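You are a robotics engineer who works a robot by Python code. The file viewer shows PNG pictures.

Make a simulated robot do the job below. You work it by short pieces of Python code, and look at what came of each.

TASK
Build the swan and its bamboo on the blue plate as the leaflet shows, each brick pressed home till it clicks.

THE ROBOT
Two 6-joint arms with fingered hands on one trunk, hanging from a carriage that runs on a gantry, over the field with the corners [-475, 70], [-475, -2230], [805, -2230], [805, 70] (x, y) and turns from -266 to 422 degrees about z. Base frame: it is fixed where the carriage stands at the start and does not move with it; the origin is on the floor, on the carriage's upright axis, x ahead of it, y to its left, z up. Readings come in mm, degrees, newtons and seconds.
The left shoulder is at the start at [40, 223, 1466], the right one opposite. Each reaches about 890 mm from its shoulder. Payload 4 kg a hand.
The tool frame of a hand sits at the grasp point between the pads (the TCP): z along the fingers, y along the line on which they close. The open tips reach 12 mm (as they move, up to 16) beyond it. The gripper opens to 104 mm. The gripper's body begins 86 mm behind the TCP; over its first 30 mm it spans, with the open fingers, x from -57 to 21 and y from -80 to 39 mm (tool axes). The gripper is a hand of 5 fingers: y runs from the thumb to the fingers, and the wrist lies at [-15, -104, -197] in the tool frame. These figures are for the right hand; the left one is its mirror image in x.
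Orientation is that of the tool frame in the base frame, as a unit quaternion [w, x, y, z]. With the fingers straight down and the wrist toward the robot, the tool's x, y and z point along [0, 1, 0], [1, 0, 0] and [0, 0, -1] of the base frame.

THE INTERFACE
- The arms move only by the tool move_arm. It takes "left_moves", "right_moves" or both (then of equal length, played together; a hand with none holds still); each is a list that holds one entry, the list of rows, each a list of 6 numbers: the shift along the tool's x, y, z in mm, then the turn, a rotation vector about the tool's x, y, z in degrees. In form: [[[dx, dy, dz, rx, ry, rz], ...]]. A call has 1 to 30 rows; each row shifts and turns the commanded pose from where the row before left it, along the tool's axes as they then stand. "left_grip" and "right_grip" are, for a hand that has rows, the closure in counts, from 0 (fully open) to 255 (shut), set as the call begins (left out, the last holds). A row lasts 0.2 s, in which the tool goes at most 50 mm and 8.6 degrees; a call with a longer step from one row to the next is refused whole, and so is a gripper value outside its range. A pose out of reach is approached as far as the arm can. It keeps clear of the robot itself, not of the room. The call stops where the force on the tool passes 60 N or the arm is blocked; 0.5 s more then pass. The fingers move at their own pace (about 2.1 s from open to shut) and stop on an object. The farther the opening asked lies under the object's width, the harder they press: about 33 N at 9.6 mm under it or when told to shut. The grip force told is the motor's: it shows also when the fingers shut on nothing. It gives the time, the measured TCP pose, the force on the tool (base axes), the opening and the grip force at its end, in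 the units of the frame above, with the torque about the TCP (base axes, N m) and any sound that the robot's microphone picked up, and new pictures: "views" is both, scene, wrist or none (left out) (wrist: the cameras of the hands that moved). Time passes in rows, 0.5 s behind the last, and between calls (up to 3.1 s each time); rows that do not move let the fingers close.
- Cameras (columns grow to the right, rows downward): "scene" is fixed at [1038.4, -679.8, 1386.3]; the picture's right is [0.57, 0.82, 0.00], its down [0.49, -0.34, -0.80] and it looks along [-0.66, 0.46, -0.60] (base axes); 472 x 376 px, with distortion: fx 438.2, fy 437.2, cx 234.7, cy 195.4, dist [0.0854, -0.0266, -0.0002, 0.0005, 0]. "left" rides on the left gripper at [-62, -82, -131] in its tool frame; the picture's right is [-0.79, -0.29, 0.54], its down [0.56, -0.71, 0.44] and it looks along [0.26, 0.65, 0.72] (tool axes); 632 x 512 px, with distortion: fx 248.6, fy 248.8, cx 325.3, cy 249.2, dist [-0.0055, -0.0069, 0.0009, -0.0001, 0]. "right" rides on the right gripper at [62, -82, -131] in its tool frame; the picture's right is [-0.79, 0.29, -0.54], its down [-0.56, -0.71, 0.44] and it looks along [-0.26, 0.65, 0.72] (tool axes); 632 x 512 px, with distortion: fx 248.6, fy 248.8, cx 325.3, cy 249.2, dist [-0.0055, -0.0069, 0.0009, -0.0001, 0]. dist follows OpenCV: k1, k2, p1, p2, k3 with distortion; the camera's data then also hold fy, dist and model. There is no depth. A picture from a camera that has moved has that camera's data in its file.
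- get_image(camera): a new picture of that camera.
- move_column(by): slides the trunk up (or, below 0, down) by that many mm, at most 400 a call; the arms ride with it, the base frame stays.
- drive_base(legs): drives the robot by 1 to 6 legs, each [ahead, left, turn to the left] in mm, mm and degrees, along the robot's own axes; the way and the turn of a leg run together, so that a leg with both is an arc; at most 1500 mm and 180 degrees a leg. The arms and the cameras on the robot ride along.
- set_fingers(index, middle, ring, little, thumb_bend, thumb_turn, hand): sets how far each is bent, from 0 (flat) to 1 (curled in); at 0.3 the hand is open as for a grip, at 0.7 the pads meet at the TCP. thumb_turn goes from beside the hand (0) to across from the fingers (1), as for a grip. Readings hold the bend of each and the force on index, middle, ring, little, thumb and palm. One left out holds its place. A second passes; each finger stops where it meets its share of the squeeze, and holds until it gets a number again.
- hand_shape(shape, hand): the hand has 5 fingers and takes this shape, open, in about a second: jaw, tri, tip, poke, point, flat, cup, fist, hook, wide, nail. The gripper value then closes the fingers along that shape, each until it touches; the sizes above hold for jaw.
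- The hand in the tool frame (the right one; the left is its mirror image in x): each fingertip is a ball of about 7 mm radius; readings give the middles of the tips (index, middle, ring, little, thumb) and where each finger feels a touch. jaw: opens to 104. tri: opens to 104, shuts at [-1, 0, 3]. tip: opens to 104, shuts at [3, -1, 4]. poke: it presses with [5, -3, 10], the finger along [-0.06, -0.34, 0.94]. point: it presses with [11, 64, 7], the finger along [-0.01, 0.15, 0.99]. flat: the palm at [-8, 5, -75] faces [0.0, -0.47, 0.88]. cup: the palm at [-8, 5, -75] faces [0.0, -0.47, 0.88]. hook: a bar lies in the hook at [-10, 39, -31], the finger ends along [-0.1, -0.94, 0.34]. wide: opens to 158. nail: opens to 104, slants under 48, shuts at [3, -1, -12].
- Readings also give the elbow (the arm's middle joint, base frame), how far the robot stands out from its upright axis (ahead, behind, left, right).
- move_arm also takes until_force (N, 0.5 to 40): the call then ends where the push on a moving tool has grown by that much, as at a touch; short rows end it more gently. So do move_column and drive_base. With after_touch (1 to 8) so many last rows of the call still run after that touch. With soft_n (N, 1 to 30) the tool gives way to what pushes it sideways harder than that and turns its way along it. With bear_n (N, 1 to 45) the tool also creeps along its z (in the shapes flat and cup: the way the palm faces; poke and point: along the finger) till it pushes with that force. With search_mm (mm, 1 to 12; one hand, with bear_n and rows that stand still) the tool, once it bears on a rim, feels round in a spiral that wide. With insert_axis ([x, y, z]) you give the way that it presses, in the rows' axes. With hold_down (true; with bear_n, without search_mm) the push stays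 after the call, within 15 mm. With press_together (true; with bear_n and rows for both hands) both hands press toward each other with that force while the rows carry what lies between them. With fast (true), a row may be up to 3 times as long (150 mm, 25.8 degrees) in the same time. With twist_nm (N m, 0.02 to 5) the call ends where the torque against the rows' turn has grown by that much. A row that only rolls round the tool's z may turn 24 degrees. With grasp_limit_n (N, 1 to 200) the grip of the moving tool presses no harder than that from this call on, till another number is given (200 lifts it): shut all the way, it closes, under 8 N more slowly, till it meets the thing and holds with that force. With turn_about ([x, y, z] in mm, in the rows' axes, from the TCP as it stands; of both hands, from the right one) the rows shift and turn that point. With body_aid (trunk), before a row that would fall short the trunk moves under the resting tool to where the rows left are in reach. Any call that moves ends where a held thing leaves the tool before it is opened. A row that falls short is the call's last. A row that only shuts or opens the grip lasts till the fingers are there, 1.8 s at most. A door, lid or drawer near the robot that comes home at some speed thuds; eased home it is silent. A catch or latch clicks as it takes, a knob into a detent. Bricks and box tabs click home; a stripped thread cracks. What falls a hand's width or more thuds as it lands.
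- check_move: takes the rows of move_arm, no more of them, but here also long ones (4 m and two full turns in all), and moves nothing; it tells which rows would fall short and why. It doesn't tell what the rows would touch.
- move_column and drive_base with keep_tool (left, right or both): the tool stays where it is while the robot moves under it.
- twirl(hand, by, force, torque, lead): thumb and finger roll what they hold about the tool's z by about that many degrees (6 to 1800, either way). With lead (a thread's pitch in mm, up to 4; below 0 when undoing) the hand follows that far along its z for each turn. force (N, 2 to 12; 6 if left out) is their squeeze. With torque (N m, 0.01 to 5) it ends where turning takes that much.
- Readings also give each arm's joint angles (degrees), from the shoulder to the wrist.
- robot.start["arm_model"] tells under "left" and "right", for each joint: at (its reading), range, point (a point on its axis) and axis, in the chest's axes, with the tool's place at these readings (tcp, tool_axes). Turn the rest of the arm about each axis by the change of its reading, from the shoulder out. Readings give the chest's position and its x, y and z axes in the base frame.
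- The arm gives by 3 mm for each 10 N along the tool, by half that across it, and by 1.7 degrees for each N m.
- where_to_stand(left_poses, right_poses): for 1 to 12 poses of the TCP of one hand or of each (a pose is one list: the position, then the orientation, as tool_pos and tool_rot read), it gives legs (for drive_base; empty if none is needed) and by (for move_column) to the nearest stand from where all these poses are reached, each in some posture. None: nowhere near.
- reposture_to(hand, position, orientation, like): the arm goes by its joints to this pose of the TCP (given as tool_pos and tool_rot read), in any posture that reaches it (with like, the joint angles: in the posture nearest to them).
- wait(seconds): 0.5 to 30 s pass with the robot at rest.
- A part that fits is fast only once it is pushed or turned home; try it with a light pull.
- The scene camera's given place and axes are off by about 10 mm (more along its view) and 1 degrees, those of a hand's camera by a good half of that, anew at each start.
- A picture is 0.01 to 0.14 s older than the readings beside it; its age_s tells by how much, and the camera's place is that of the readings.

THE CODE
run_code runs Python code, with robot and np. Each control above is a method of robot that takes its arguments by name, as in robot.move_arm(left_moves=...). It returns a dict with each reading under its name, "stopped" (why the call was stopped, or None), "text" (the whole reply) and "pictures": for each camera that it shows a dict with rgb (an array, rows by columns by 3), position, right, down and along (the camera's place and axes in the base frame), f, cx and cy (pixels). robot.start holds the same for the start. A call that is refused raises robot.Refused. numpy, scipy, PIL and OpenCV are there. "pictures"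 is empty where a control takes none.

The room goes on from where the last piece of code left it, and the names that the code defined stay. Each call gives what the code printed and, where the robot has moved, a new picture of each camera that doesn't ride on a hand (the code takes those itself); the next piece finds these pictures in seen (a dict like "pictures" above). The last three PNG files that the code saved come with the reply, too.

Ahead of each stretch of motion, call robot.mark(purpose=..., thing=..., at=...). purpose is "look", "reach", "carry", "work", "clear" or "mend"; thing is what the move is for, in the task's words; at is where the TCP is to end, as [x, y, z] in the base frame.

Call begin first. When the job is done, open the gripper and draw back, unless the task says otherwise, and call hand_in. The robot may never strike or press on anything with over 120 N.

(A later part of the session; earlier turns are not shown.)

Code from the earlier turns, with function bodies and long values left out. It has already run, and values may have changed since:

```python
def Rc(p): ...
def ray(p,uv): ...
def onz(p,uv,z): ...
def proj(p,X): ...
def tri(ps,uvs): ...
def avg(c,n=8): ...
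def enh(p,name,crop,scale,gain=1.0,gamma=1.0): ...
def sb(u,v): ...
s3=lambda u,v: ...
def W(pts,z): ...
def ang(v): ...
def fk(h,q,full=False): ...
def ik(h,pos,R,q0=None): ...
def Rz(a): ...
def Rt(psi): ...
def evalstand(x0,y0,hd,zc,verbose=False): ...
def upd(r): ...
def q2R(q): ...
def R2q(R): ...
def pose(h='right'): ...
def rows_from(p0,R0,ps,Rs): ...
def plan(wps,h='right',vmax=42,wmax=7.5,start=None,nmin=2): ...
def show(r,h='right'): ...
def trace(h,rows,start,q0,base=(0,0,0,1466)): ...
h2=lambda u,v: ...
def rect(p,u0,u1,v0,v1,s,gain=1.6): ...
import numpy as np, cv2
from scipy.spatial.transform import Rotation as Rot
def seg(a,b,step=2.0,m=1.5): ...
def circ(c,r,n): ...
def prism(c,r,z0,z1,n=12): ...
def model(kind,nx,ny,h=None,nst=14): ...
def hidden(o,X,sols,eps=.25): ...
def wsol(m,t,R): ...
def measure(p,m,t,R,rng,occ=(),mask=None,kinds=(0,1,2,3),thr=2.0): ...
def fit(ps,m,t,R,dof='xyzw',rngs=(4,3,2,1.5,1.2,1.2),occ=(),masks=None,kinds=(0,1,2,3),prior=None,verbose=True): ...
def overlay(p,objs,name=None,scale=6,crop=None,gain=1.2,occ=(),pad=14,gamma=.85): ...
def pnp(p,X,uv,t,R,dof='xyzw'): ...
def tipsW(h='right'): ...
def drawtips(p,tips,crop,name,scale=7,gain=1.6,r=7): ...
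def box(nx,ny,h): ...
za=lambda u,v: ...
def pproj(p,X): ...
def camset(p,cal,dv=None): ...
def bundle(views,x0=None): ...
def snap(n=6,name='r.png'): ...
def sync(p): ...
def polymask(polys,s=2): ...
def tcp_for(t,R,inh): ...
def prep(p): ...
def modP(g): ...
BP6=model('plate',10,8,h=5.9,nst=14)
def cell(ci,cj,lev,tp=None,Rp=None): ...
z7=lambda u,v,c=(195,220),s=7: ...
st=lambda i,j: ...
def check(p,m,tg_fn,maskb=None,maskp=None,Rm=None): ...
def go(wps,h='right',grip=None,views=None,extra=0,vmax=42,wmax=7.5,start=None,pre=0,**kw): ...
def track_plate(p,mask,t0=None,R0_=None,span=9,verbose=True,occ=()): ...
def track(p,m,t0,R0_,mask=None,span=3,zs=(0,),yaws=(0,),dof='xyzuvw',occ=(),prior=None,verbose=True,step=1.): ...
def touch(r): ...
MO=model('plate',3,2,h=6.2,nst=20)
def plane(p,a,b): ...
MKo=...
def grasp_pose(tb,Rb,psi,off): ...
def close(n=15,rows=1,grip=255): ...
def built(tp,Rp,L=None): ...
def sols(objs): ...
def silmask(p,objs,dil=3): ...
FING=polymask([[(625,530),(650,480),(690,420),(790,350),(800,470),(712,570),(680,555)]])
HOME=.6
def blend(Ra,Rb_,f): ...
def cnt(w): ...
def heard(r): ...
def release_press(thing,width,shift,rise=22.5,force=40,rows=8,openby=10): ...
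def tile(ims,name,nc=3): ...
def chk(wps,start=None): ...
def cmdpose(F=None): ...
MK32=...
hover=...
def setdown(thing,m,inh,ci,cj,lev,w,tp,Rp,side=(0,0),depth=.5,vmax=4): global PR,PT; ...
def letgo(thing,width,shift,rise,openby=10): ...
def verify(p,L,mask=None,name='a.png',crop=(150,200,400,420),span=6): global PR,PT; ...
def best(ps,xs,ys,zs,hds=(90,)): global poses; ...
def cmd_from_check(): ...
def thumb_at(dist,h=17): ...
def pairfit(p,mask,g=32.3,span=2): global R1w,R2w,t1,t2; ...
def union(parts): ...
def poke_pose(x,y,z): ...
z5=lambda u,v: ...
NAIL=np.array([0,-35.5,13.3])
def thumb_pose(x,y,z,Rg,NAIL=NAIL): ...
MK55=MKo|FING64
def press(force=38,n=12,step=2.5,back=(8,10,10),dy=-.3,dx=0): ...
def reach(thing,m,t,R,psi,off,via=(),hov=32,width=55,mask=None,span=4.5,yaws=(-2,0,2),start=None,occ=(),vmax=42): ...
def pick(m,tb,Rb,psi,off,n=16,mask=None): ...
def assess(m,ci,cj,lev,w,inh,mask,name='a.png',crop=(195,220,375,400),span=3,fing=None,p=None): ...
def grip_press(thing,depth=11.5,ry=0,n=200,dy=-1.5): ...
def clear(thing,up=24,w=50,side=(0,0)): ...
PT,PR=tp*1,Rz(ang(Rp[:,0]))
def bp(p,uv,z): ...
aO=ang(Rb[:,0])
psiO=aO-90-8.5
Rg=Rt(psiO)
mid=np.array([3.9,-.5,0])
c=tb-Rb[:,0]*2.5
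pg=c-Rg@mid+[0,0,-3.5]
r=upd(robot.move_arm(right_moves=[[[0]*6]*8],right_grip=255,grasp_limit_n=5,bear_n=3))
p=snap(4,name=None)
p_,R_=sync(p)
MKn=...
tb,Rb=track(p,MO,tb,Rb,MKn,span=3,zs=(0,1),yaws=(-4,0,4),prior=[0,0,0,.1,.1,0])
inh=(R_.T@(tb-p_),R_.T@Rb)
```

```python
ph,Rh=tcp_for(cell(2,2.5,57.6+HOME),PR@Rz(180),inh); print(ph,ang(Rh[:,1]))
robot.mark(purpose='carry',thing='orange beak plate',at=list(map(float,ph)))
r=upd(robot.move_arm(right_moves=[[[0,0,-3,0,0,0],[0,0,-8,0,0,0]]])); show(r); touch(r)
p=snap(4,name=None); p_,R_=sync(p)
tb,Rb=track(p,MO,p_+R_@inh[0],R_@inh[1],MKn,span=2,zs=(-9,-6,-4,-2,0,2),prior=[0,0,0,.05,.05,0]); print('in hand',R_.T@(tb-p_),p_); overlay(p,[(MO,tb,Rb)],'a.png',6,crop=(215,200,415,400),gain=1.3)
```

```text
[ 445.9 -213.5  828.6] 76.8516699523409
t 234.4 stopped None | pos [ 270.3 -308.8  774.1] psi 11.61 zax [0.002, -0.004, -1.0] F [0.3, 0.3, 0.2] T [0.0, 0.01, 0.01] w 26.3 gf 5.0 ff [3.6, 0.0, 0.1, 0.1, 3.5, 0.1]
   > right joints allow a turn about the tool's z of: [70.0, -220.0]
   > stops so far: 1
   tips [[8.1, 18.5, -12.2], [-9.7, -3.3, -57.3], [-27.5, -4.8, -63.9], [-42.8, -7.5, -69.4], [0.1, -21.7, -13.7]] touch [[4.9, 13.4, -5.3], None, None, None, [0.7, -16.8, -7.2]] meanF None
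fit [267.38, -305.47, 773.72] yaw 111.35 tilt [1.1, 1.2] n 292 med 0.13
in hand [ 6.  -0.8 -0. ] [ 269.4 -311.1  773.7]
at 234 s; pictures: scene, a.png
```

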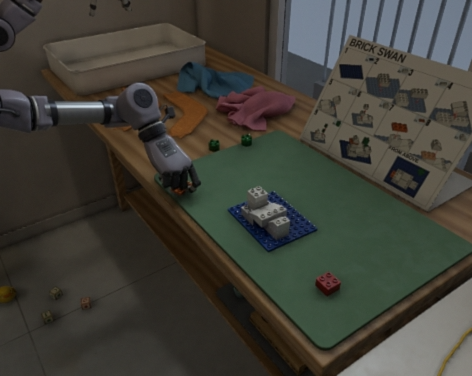

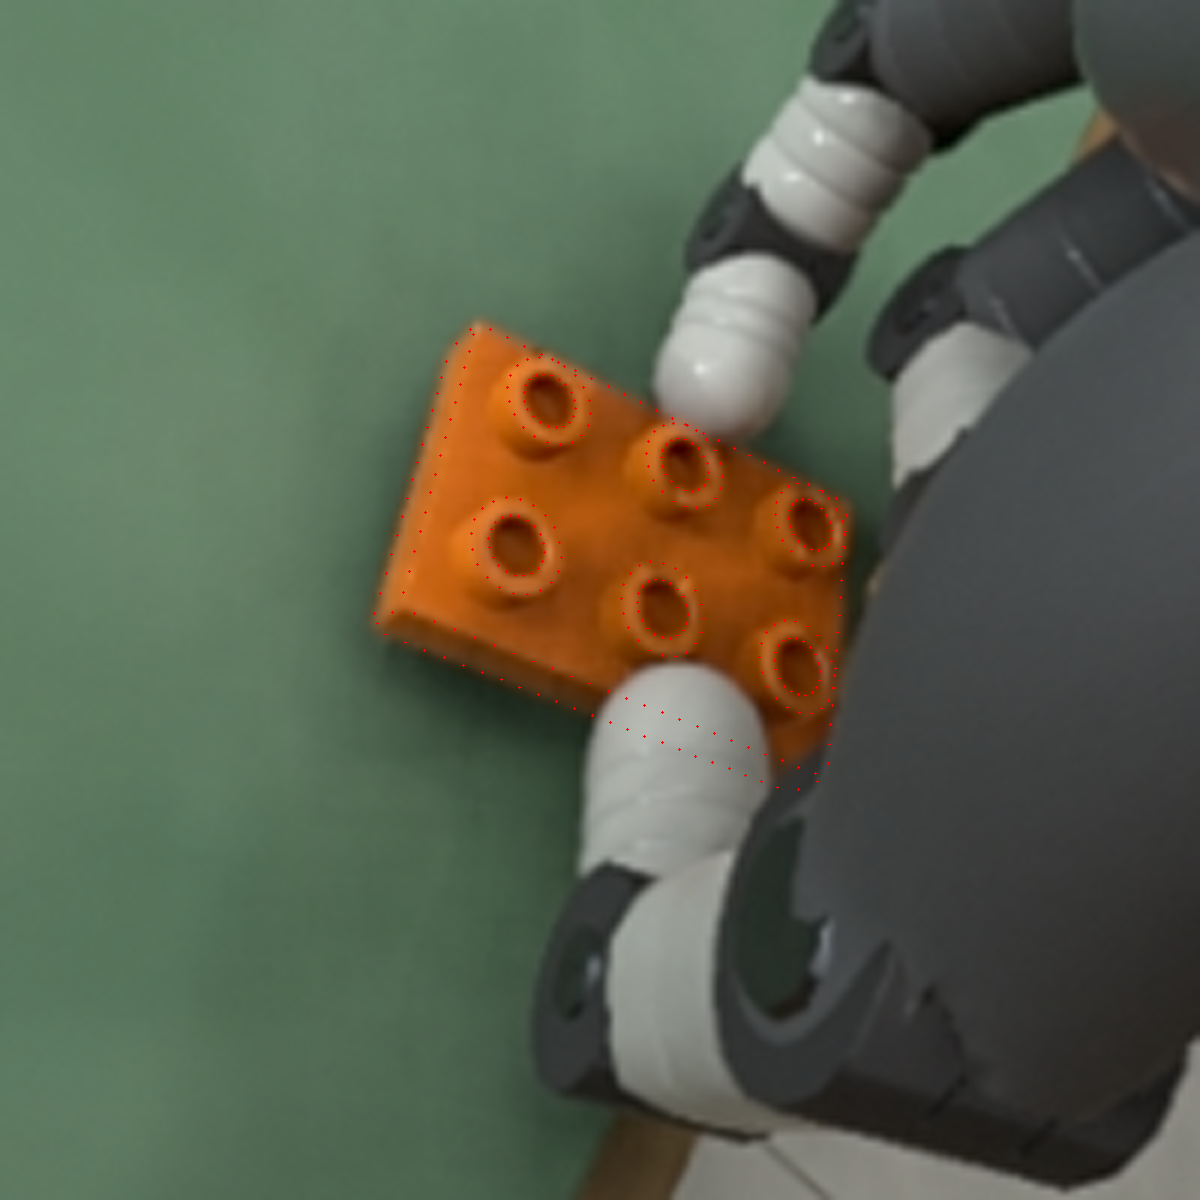

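```python
r=upd(robot.wait(seconds=1.5)); show(r); touch(r)
p=snap(6,name=None); p_,R_=sync(p)
tb,Rb=track(p,MO,tb,Rb,MKn,span=2,zs=(-6,-4,-2,0,2),prior=[0,0,0,.05,.05,0]); print('in hand',R_.T@(tb-p_),p_); overlay(p,[(MO,tb,Rb)],'a.png',6,crop=(215,200,415,400),gain=1.3)
ps=avg('scene',8); enh(ps,'s.png',(150,155,220,215),14,1.3)
```

```text
t 235.9 stopped None | pos [ 270.3 -308.9  773.7] psi 11.7 zax [0.001, -0.006, -1.0] F [0.2, -0.2, 0.1] T [-0.03, -0.01, -0.01] w 26.3 gf 4.9 ff [3.6, 0.0, 0.0, 0.0, 3.5, 0.0]
   > stops so far: 1
   tips [[8.1, 18.5, -12.2], [-9.7, -3.3, -57.3], [-27.5, -4.8, -63.9], [-42.8, -7.5, -69.4], [0.1, -21.7, -13.7]] touch [[4.4, 14.1, -5.8], None, None, None, [0.5, -17.7, -7.0]] meanF [-0.19, -0.05, 0.04]
fit [267.29, -305.62, 773.29] yaw 111.37 tilt [1.1, 1.2] n 289 med 0.13
in hand [ 6.  -0.8 -0.1] [ 269.3 -311.3  773.3]
at 236 s; pictures: scene, a.png, s.png
```

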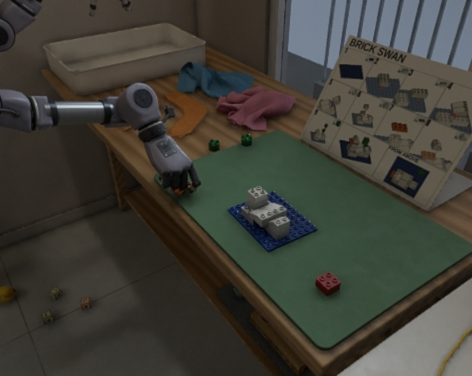

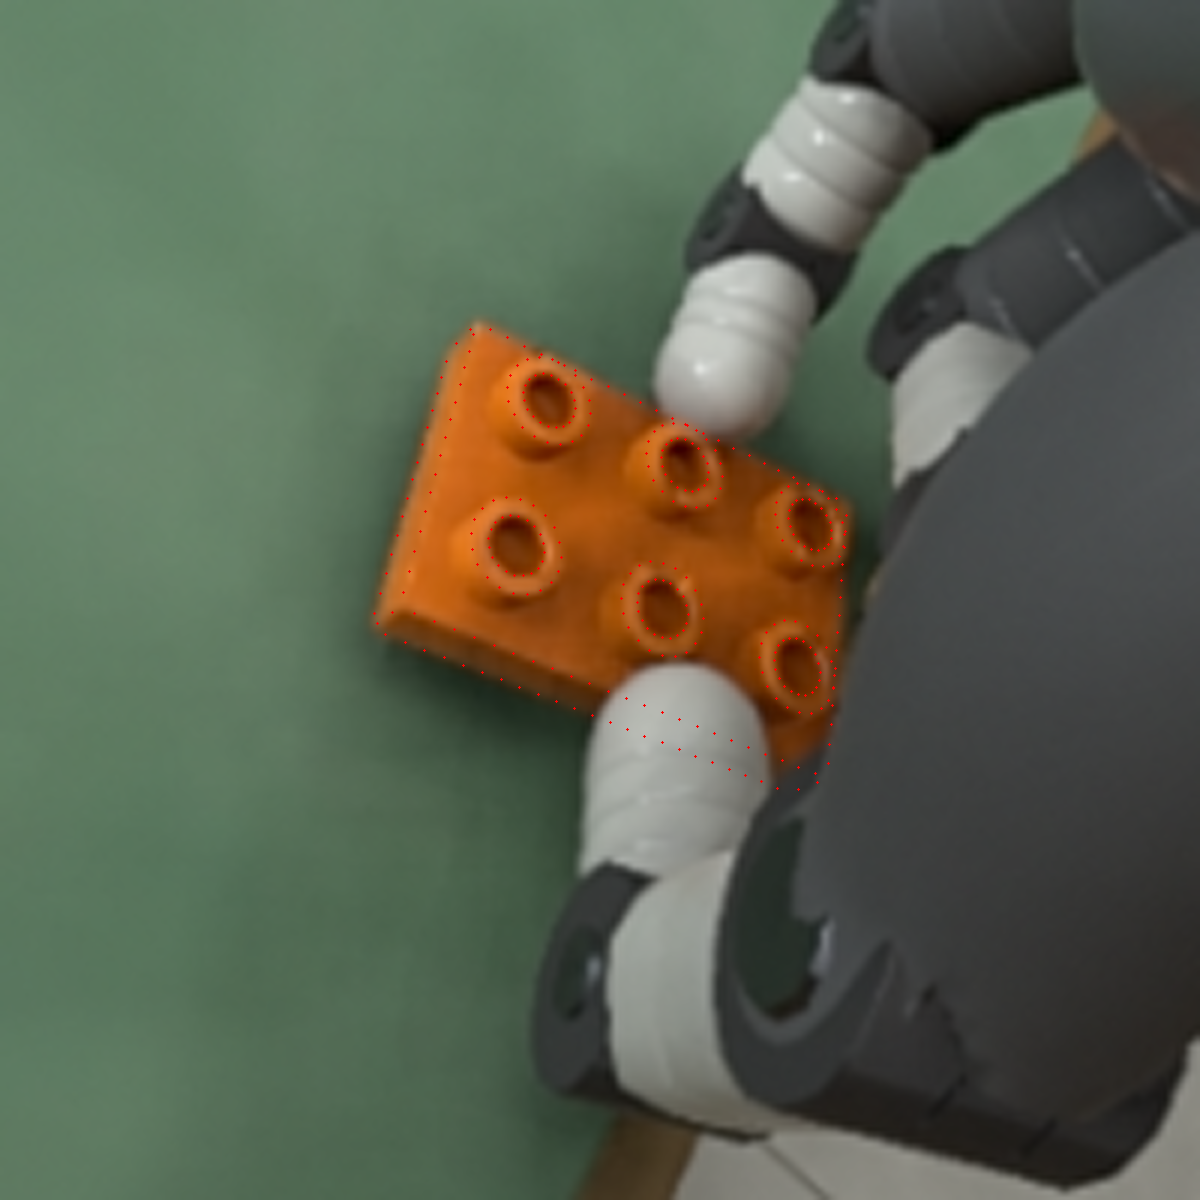

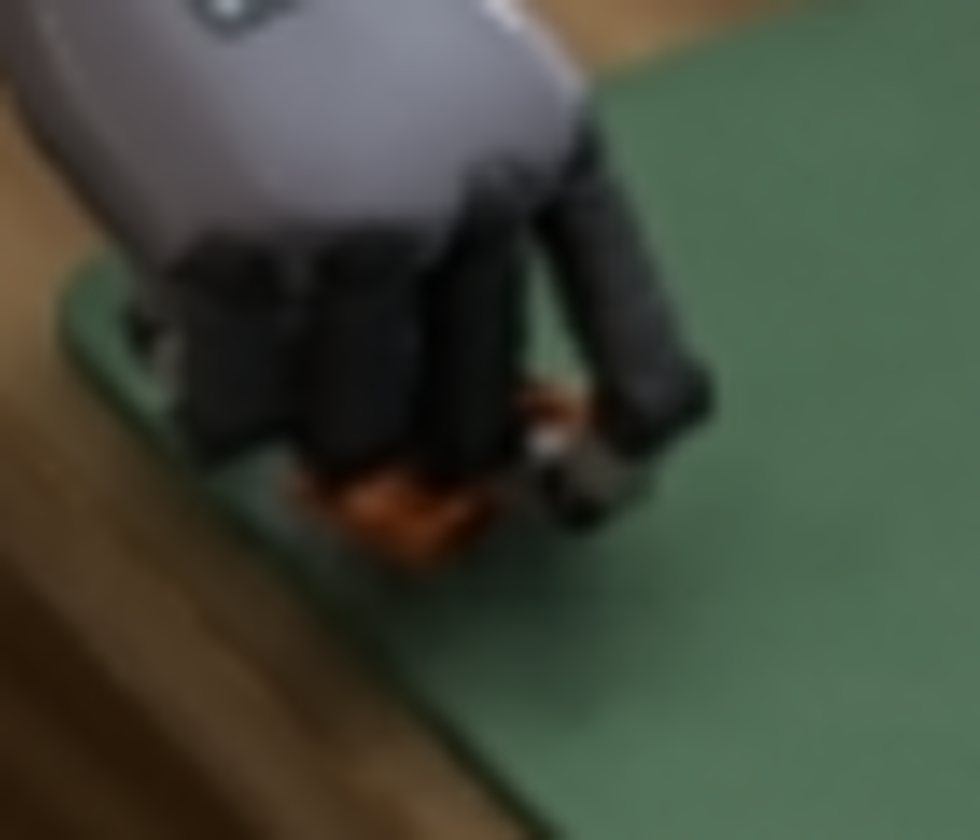

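```python
inh=(R_.T@(tb-p_),R_.T@Rb)
ph,Rh=tcp_for(cell(2,2.5,57.6+HOME),PR@Rz(180),inh); print(ph,ang(Rh[:,1]),Rh[:,2])
robot.mark(purpose='carry',thing='orange beak plate',at=list(map(float,ph)))
r=go([(np.array([300,-272,796.]),Rt(26)),(np.array([378,-226,846.]),Rt(62)),(ph+[0,0,13],Rh)],vmax=24,wmax=6,extra=2); touch(r)
p=snap(6,name='r.png')
inh,tp,Rp,tb,Rb=hover(p,MO,inh,MKn,2,2.5,57.6,180,fing=MKn,crop=(195,190,415,410))
```

```text
[ 445.7 -213.3  831.7] 77.0862778320017 [-0.  0. -1.]
t 238.9 stopped None | pos [ 447.2 -212.8  847. ] psi 76.89 zax [-0.005, 0.031, -1.0] F [0.9, -0.4, -0.1] T [0.03, -0.03, -0.01] w 25.3 gf 5.4 ff [5.0, 0.1, 0.1, 0.0, 5.0, 0.0]
   > right joints allow a turn about the tool's z of: [180.0, -10.0]
   > stops so far: 1
   tips [[8.1, 18.5, -12.2], [-9.7, -3.3, -57.3], [-27.5, -4.8, -63.9], [-42.8, -7.5, -69.4], [1.2, -22.6, -13.2]] touch [[3.6, 14.0, -6.0], None, None, None, [-1.0, -17.4, -3.9]] meanF [-0.25, -0.06, -0.49]
fit [443.65, -212.13, 844.36] yaw 175.11 tilt [-7.7, -3.3] n 291 med 0.13
in hand [ 5.4 -0.7  1.7]
fit [481.03, -197.6, 767.32] yaw -3.07 tilt [-0.3, -0.5] n 596 med 0.13
held - home [ 3.8  0.2 13.2] rot [ 3.3 -7.3 -1.5]
at 239 s; pictures: scene, r.png, a.png
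```

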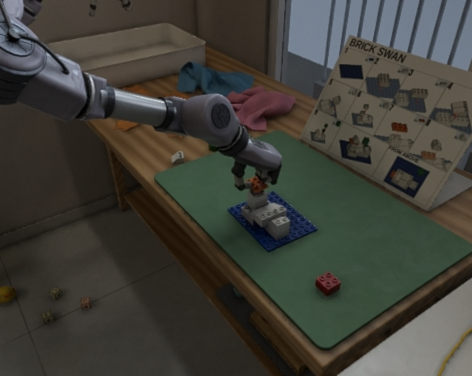

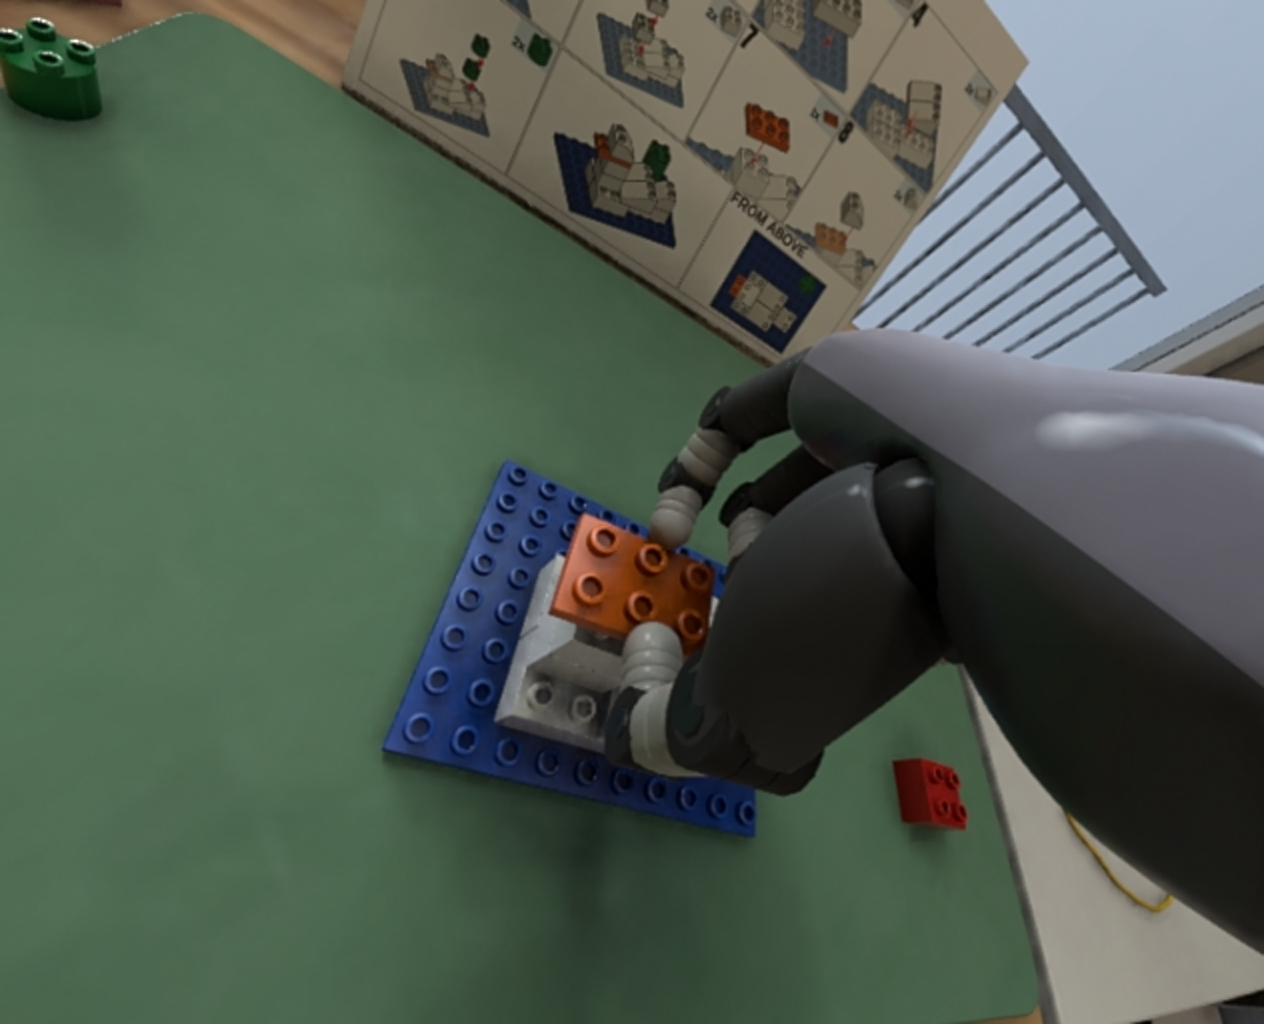

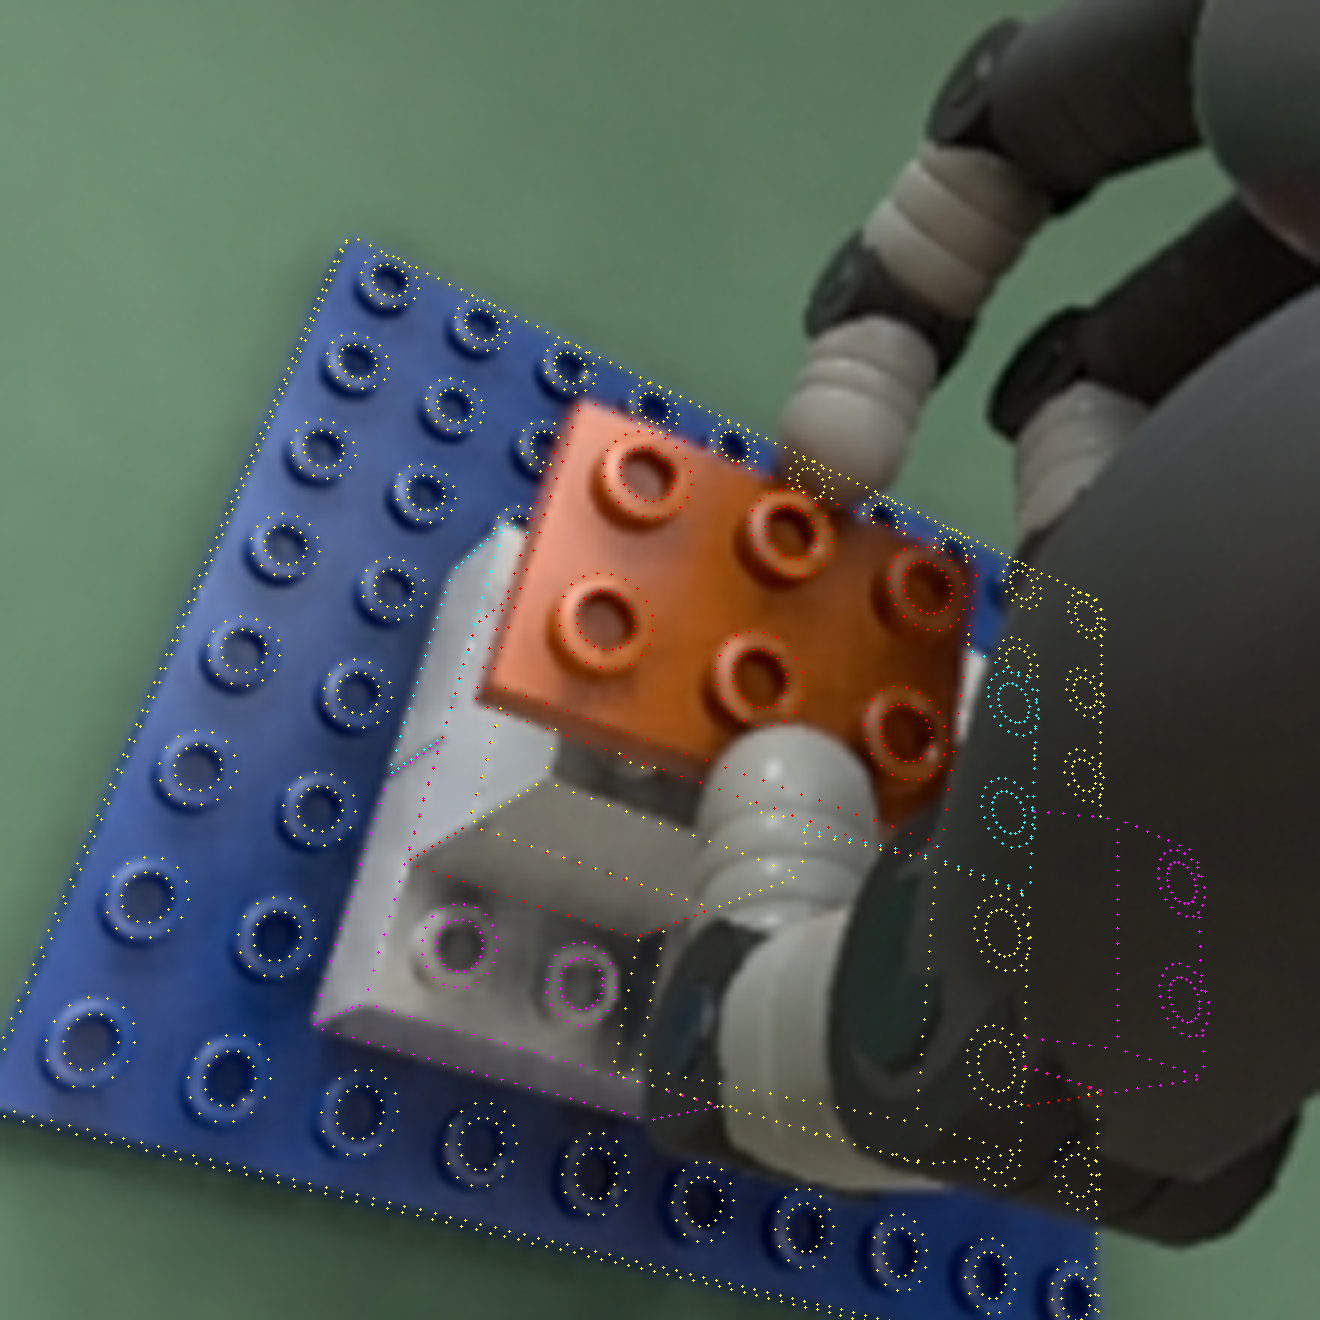

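```python
tg=cell(2,2.5,57.6+HOME,tp,Rp); ph,Rh=tcp_for(tg,Rz(ang(Rp[:,0]))@Rz(180),inh); print(ph,Rh[:,2],ang(Rh[:,1]))
chk([(ph+[0,0,8],Rh),(ph,Rh)])
PT,PR=tp*1,Rz(ang(Rp[:,0]))
robot.mark(purpose='carry',thing='orange beak plate',at=list(map(float,ph)))
r=go([(ph+[0,0,8],Rh)],vmax=4,wmax=3,extra=1); touch(r)
p=snap(6,name=None)
inh,tp,Rp,tb,Rb=hover(p,MO,inh,MKn,2,2.5,57.6,180,fing=MKn,span=3,crop=(195,190,415,410))
```

```text
[ 445.5 -212.4  832.1] [-0.1 -0.  -1. ] 78.49964860455134
every row is in reach
right fingertips at the last pose, as now bent (base frame): [[442.0, -193.0, 845.0], [461.0, -216.0, 889.0], [479.0, -221.0, 893.0], [494.0, -226.0, 896.0], [441.0, -234.0, 848.0]]
t 240.6 stopped stopped in row 5 (right hand): the held thing left the tool; the commanded pose is now the measured one | pos [ 444.5 -213.9  841.7] psi 78.49 zax [-0.138, -0.036, -0.99] F [0.7, 0.4, 0.5] T [-0.03, 0.01, 0.02] w 10.9 gf 0.0 ff [0.1, 0.0, 0.0, 0.1, 0.0, 0.0]
   > right joints allow a turn about the tool's z of: [170.0, -10.0]
   > stops so far: 1
   > stopped in row 5 (right hand): the held thing left the tool; the commanded pose is now the measured one
   tips [[6.8, 8.5, -12.1], [-9.8, -4.7, -46.2], [-26.2, -7.8, -56.1], [-41.7, -9.3, -62.9], [0.7, -18.3, -13.0]] touch None meanF None
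fit [438.01, -212.66, 835.05] yaw 176.05 tilt [-6.1, -2.8] n 220 med 0.25
in hand [4.7 0.5 6.2]
fit [479.34, -197.28, 767.47] yaw -3.25 tilt [-0.0, -0.4] n 577 med 0.17
held - home [-0.4 -1.3  3.6] rot [ 2.8 -6.  -0.5]
at 241 s; pictures: scene, a.png
```

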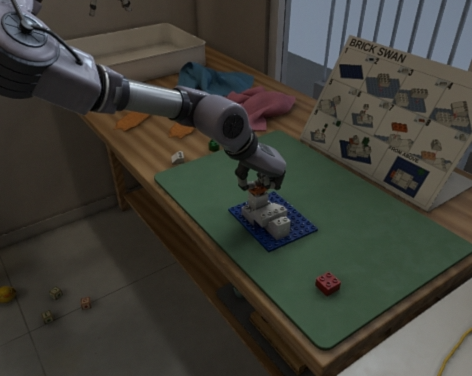

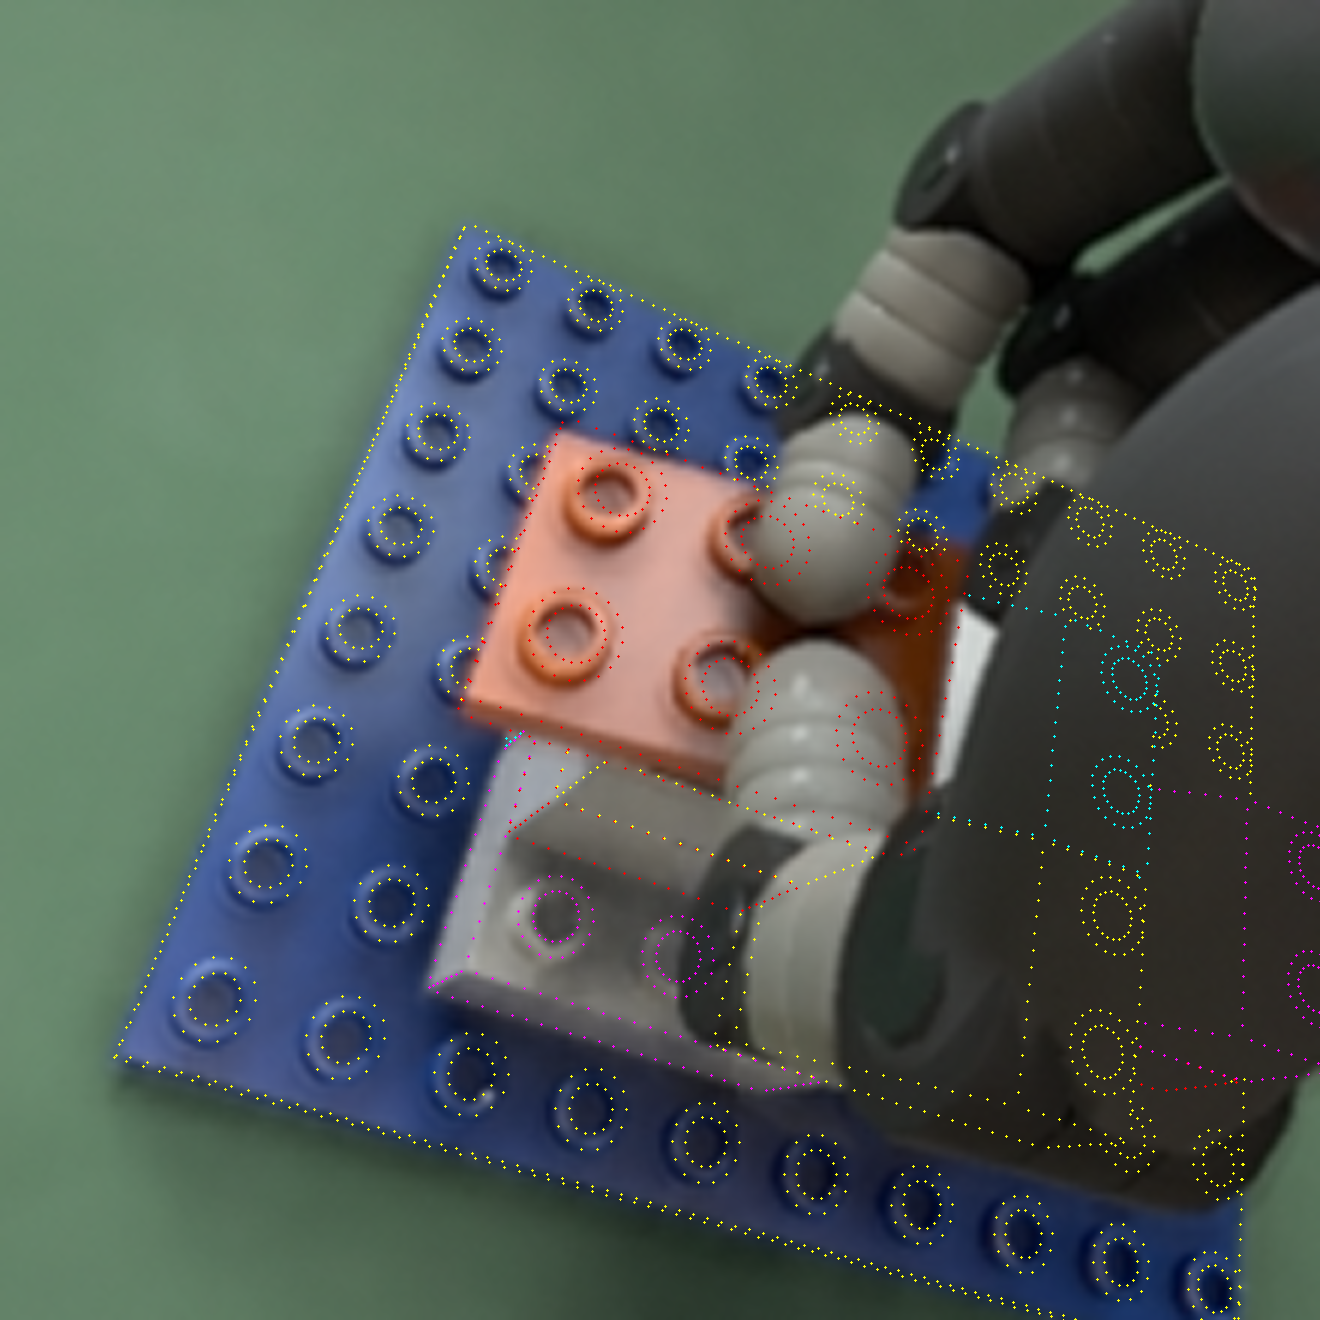

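```python
p=snap(12,name=None); p_,R_=sync(p)
MKnc=polymask([[(636,548),(645,500),(660,440),(800,330),(1264,330),(1264,700),(920,690),(780,800),(660,830),(605,790),(615,680),(626,625),(645,590)]])
# leave the strip of the plate right of the tips free
MKnc&=~polymask([[(694,565),(715,560),(706,645),(697,645),(690,600),(680,592)]])
tp,Rp=track_plate(p,MKnc|silmask(p,built(PT,PR)+[(MO,tb,Rb)],6),span=3)
for z0,dx in ((1,0),(3,0),(3,-2),(4.5,-2),(1,-2)):
    tb,Rb=track(p,MO,cell(2,2.5,57.6+HOME+z0,tp,Rp)+[dx,0,0],Rp@Rz(180),MKnc,span=2,zs=(0,),yaws=(-2,0,2),prior=[0,0,0,.05,.05,0])
    print(Rp.T@(tb-cell(2,2.5,57.6+HOME,tp,Rp)),Rot.from_matrix(Rp.T@Rb@Rz(180)).as_rotvec(degrees=True))
overlay(p,[(MO,tb,Rb),(BP6,tp,Rp)]+built(tp+[0,0,HOME],Rp),'a.png',10,crop=(255,245,375,365),gain=1.5)
enh(p,'b.png',(255,245,375,365),10,1.6)
ps=avg('scene',12); enh(ps,'s.png',(225,170,295,235),16,1.5)
```

```text
fit [479.39, -197.25, 767.48] yaw -3.25 tilt [-0.1, -0.4] n 571 med 0.14
fit [438.99, -211.12, 833.05] yaw 176.84 tilt [-14.3, 0.6] n 211 med 0.13
[0.5 0.3 1.6] [ -0.3 -14.4   0.2]
fit [438.99, -211.12, 833.04] yaw 176.84 tilt [-14.2, 0.6] n 210 med 0.14
[0.5 0.3 1.6] [ -0.3 -14.4   0.2]
fit [438.99, -211.12, 833.04] yaw 176.84 tilt [-14.2, 0.6] n 210 med 0.14
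[0.5 0.3 1.6] [ -0.3 -14.4   0.2]
fit [439.0, -211.12, 833.04] yaw 176.82 tilt [-14.3, 0.6] n 211 med 0.14
[0.5 0.3 1.6] [ -0.3 -14.4   0.1]
fit [437.72, -209.68, 827.6] yaw 176.82 tilt [-3.1, -3.3] n 170 med 0.24
[-0.9  1.7 -3.8] [ 3.  -2.9  0.2]
at 241 s; pictures: a.png, b.png, s.png
```

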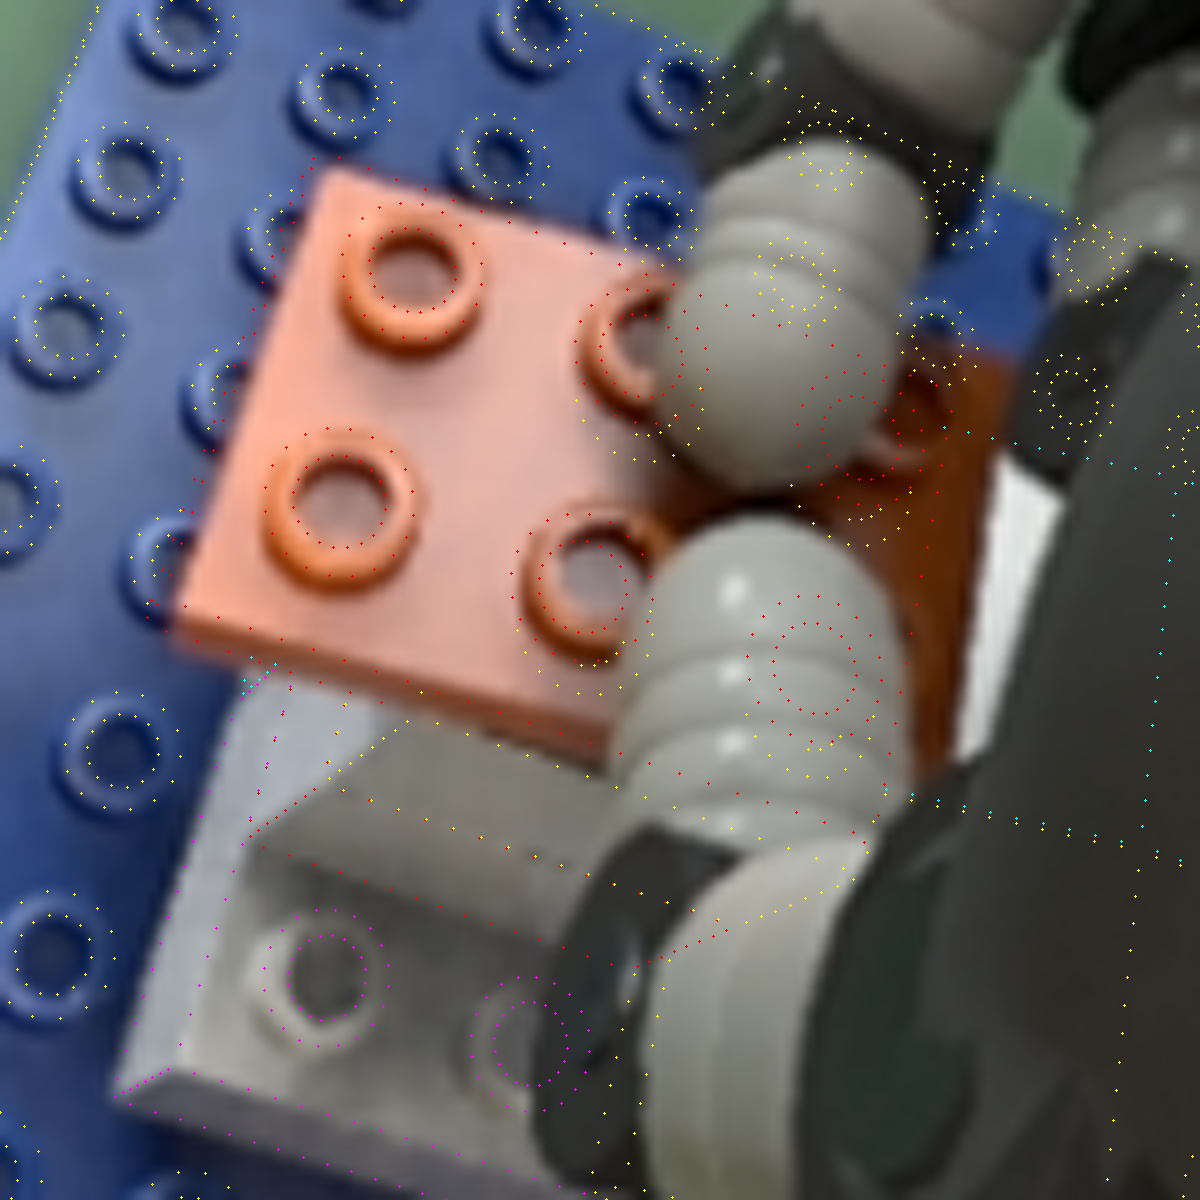

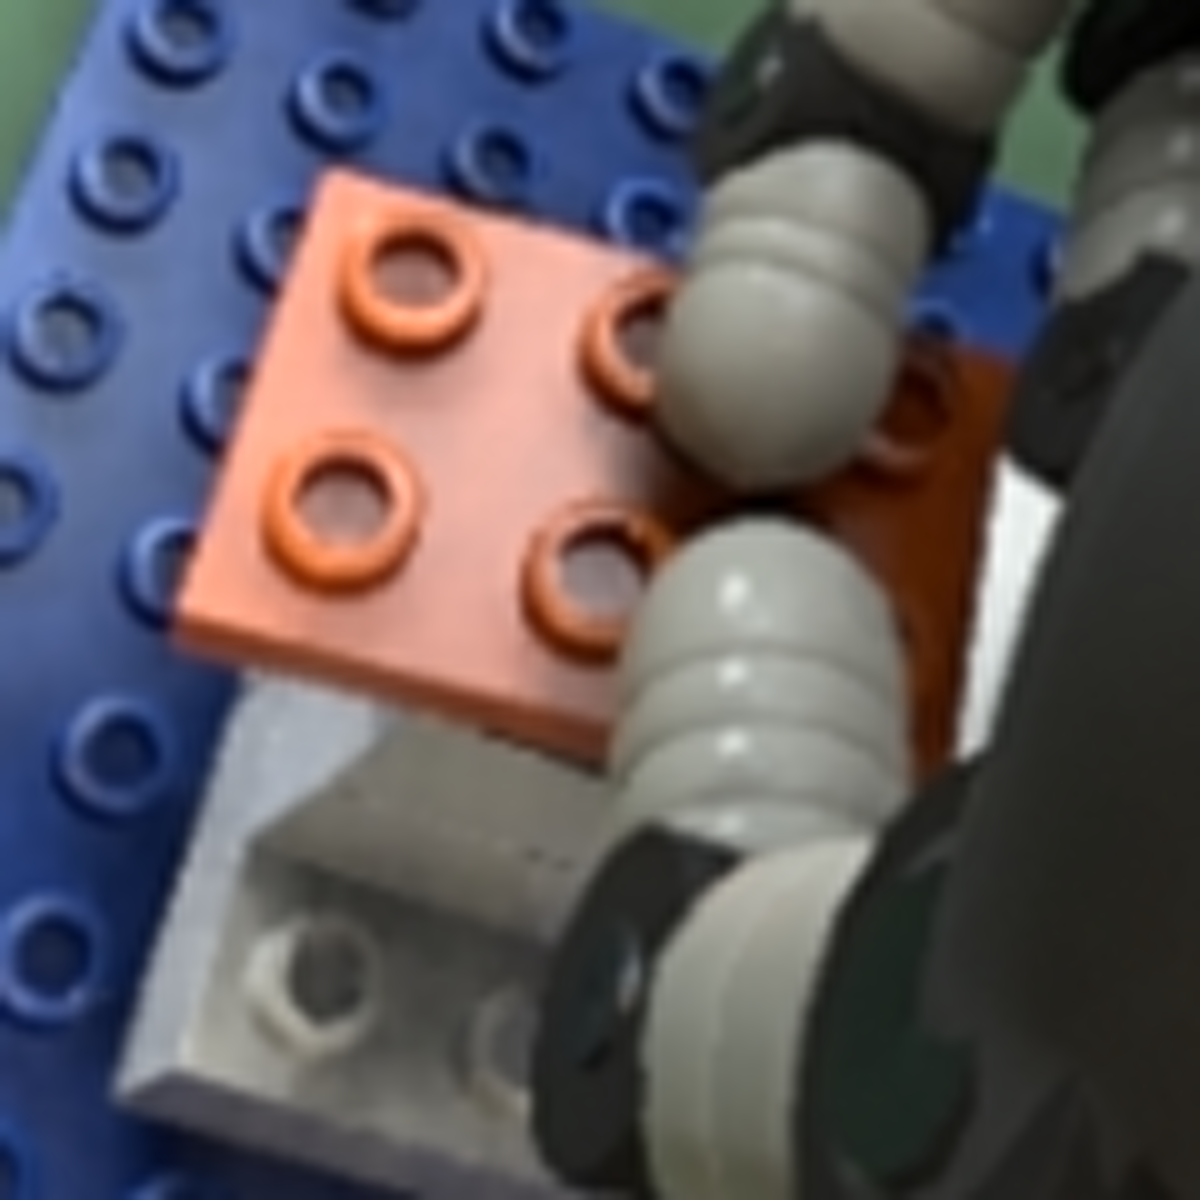

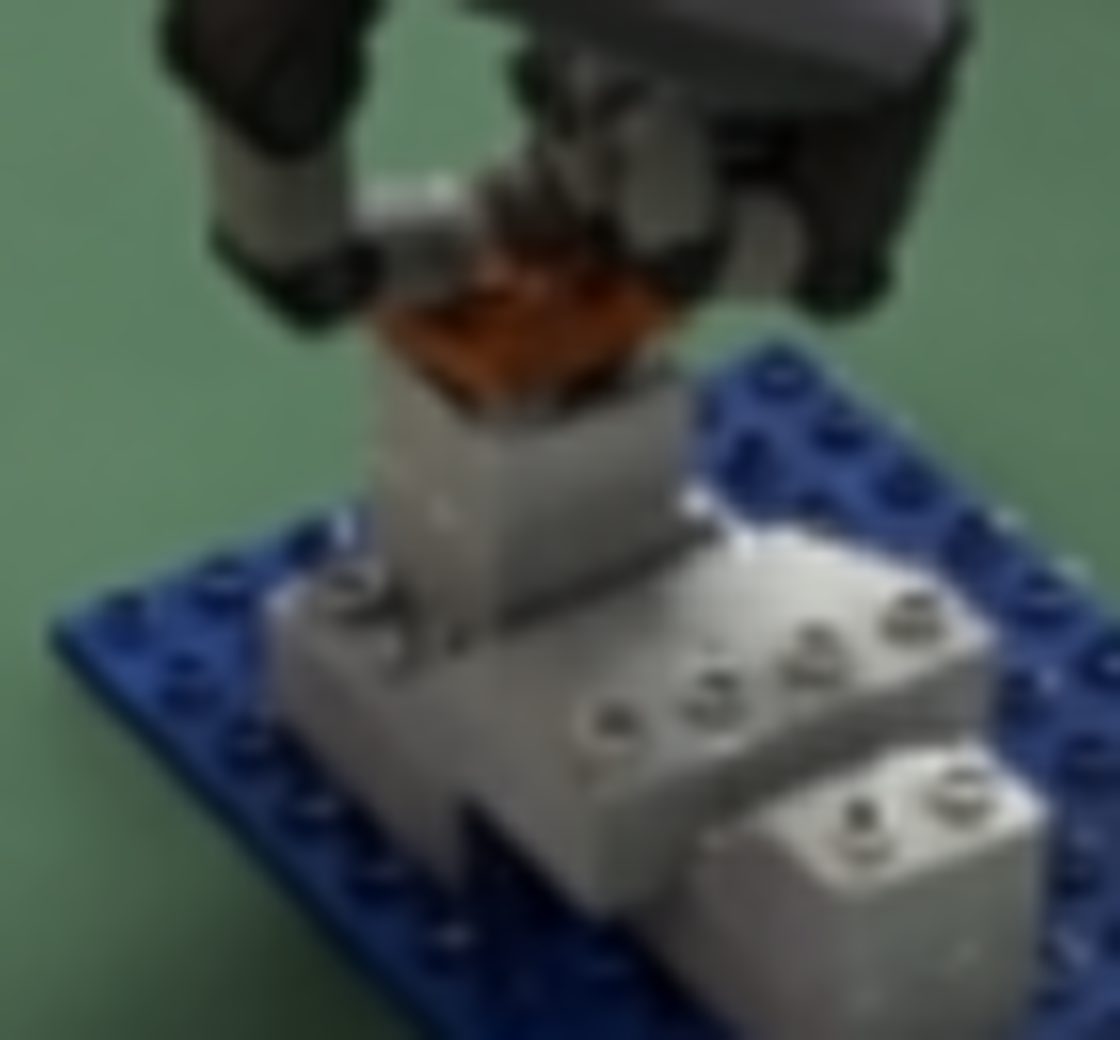

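```python
PT,PR=tp*1,Rz(ang(Rp[:,0]))
tbO,RbO=track(p,MO,cell(2,2.5,57.6+HOME+2,tp,Rp),Rp@Rz(180),MKnc,span=2,zs=(0,),yaws=(-2,0,2),prior=[0,0,0,.05,.05,0])
p_,R_=pose()
Rg=Rt(72)
tg=thumb_pose(-31.5,-16,57.6+16+9,Rg); print(tg,p_)
robot.mark(purpose='work',thing='orange beak plate',at=list(map(float,thumb_pose(-31.5,-16,64,Rg))))
chk([(tg,Rg),(tg-[0,0,25],Rg)])
r=go([(p_+[0,0,12],R_),(np.r_[(p_[:2]+tg[:2])/2,tg[2]+3],Rg),(tg+[0,0,3],Rg)],vmax=14); touch(r)
r=upd(robot.hand_shape(shape='tri',hand='right')); show(r); touch(r)
r=go([(tg,Rg)],grip=cnt(55),extra=4,start=(tg+[0,0,3],Rg),grasp_limit_n=20); touch(r)
p=snap(8,name='r.png'); p_,R_=sync(p)
tp,Rp=track_plate(p,MK55|FING|silmask(p,built(PT,PR)+[(MO,tbO,RbO)],6),span=3)
tb,Rb=track(p,MO,tbO,RbO,MK55,span=2,zs=(0,),yaws=(0,),prior=[0,0,0,.05,.05,0])
print(Rp.T@(tb-cell(2,2.5,57.6+HOME,tp,Rp)),Rot.from_matrix(Rp.T@Rb@Rz(180)).as_rotvec(degrees=True))
print('nail in plate',Rp.T@(p_+R_@NAIL-tp)-[0,0,5.9+HOME])
overlay(p,[(MO,tb,Rb),(BP6,tp,Rp)]+built(tp+[0,0,HOME],Rp),'a.png',6,crop=(190,250,390,450),gain=1.4)
```

```text
fit [438.99, -211.13, 833.05] yaw 176.85 tilt [-14.2, 0.7] n 211 med 0.13
[ 458.  -177.7  869.9] [ 443.4 -213.9  840.6]
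every row is in reach
right fingertips at the last pose, as now bent (base frame): [[454.0, -172.0, 860.0], [467.0, -184.0, 895.0], [481.0, -192.0, 903.0], [496.0, -198.0, 910.0], [454.0, -189.0, 860.0]]
t 243.0 stopped None | pos [ 458.3 -177.7  873.1] psi 72.05 zax [-0.0, -0.002, -1.0] F [-0.1, 0.2, -0.5] T [0.0, 0.01, 0.01] w 0.2 gf 5.1 ff [0.1, 0.1, 0.0, 0.1, 0.0, 0.0]
   > right joints allow a turn about the tool's z of: [170.0, -110.0]
   > stops so far: 1
   tips [[6.4, 1.1, -13.1], [-9.9, -2.6, -56.9], [-27.3, -5.2, -63.3], [-43.1, -8.4, -68.4], [0.1, -9.1, -14.2]] touch None meanF None
t 243.9 stopped None | pos [ 457.9 -177.3  873. ] psi 72.05 zax [0.0, 0.0, -1.0] F [0.7, -0.5, -0.4] T [0.01, 0.01, 0.02] w 91.9 gf 0.2 ff [0.1, 0.0, 0.0, 0.0, 0.0, 0.0]
   > stops so far: 1
   tips [[11.1, 57.1, 3.4], [-10.0, 49.2, 5.4], [-25.6, -7.5, -56.7], [-42.0, -8.4, -62.8], [0.3, -56.9, 2.3]] touch None meanF None
t 245.7 stopped None | pos [ 458.9 -176.2  871.7] psi 72.05 zax [0.0, 0.0, -1.0] F [-0.1, 0.4, -0.4] T [0.02, -0.04, 0.02] w 53.3 gf 0.1 ff [0.0, 0.0, 0.1, 0.1, 0.1, 0.0]
   > right joints allow a turn about the tool's z of: [170.0, -100.0]
   > stops so far: 1
   tips [[9.5, 34.2, 4.0], [-10.6, 33.9, 3.2], [-25.6, -7.5, -54.9], [-42.5, -10.3, -61.5], [-0.2, -33.5, 3.5]] touch None meanF [0.2, -0.18, 0.06]
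fit [481.1, -197.56, 768.46] yaw -3.29 tilt [0.1, 0.1] n 1095 med 0.13
fit [440.45, -211.42, 834.35] yaw 176.78 tilt [-12.7, 1.0] n 265 med 0.31
[ 0.1 -0.3  1.7] [ -0.2 -12.9   0. ]
nail in plate [-32.3 -15.3  83.1]
at 246 s; pictures: scene, r.png, a.png
```

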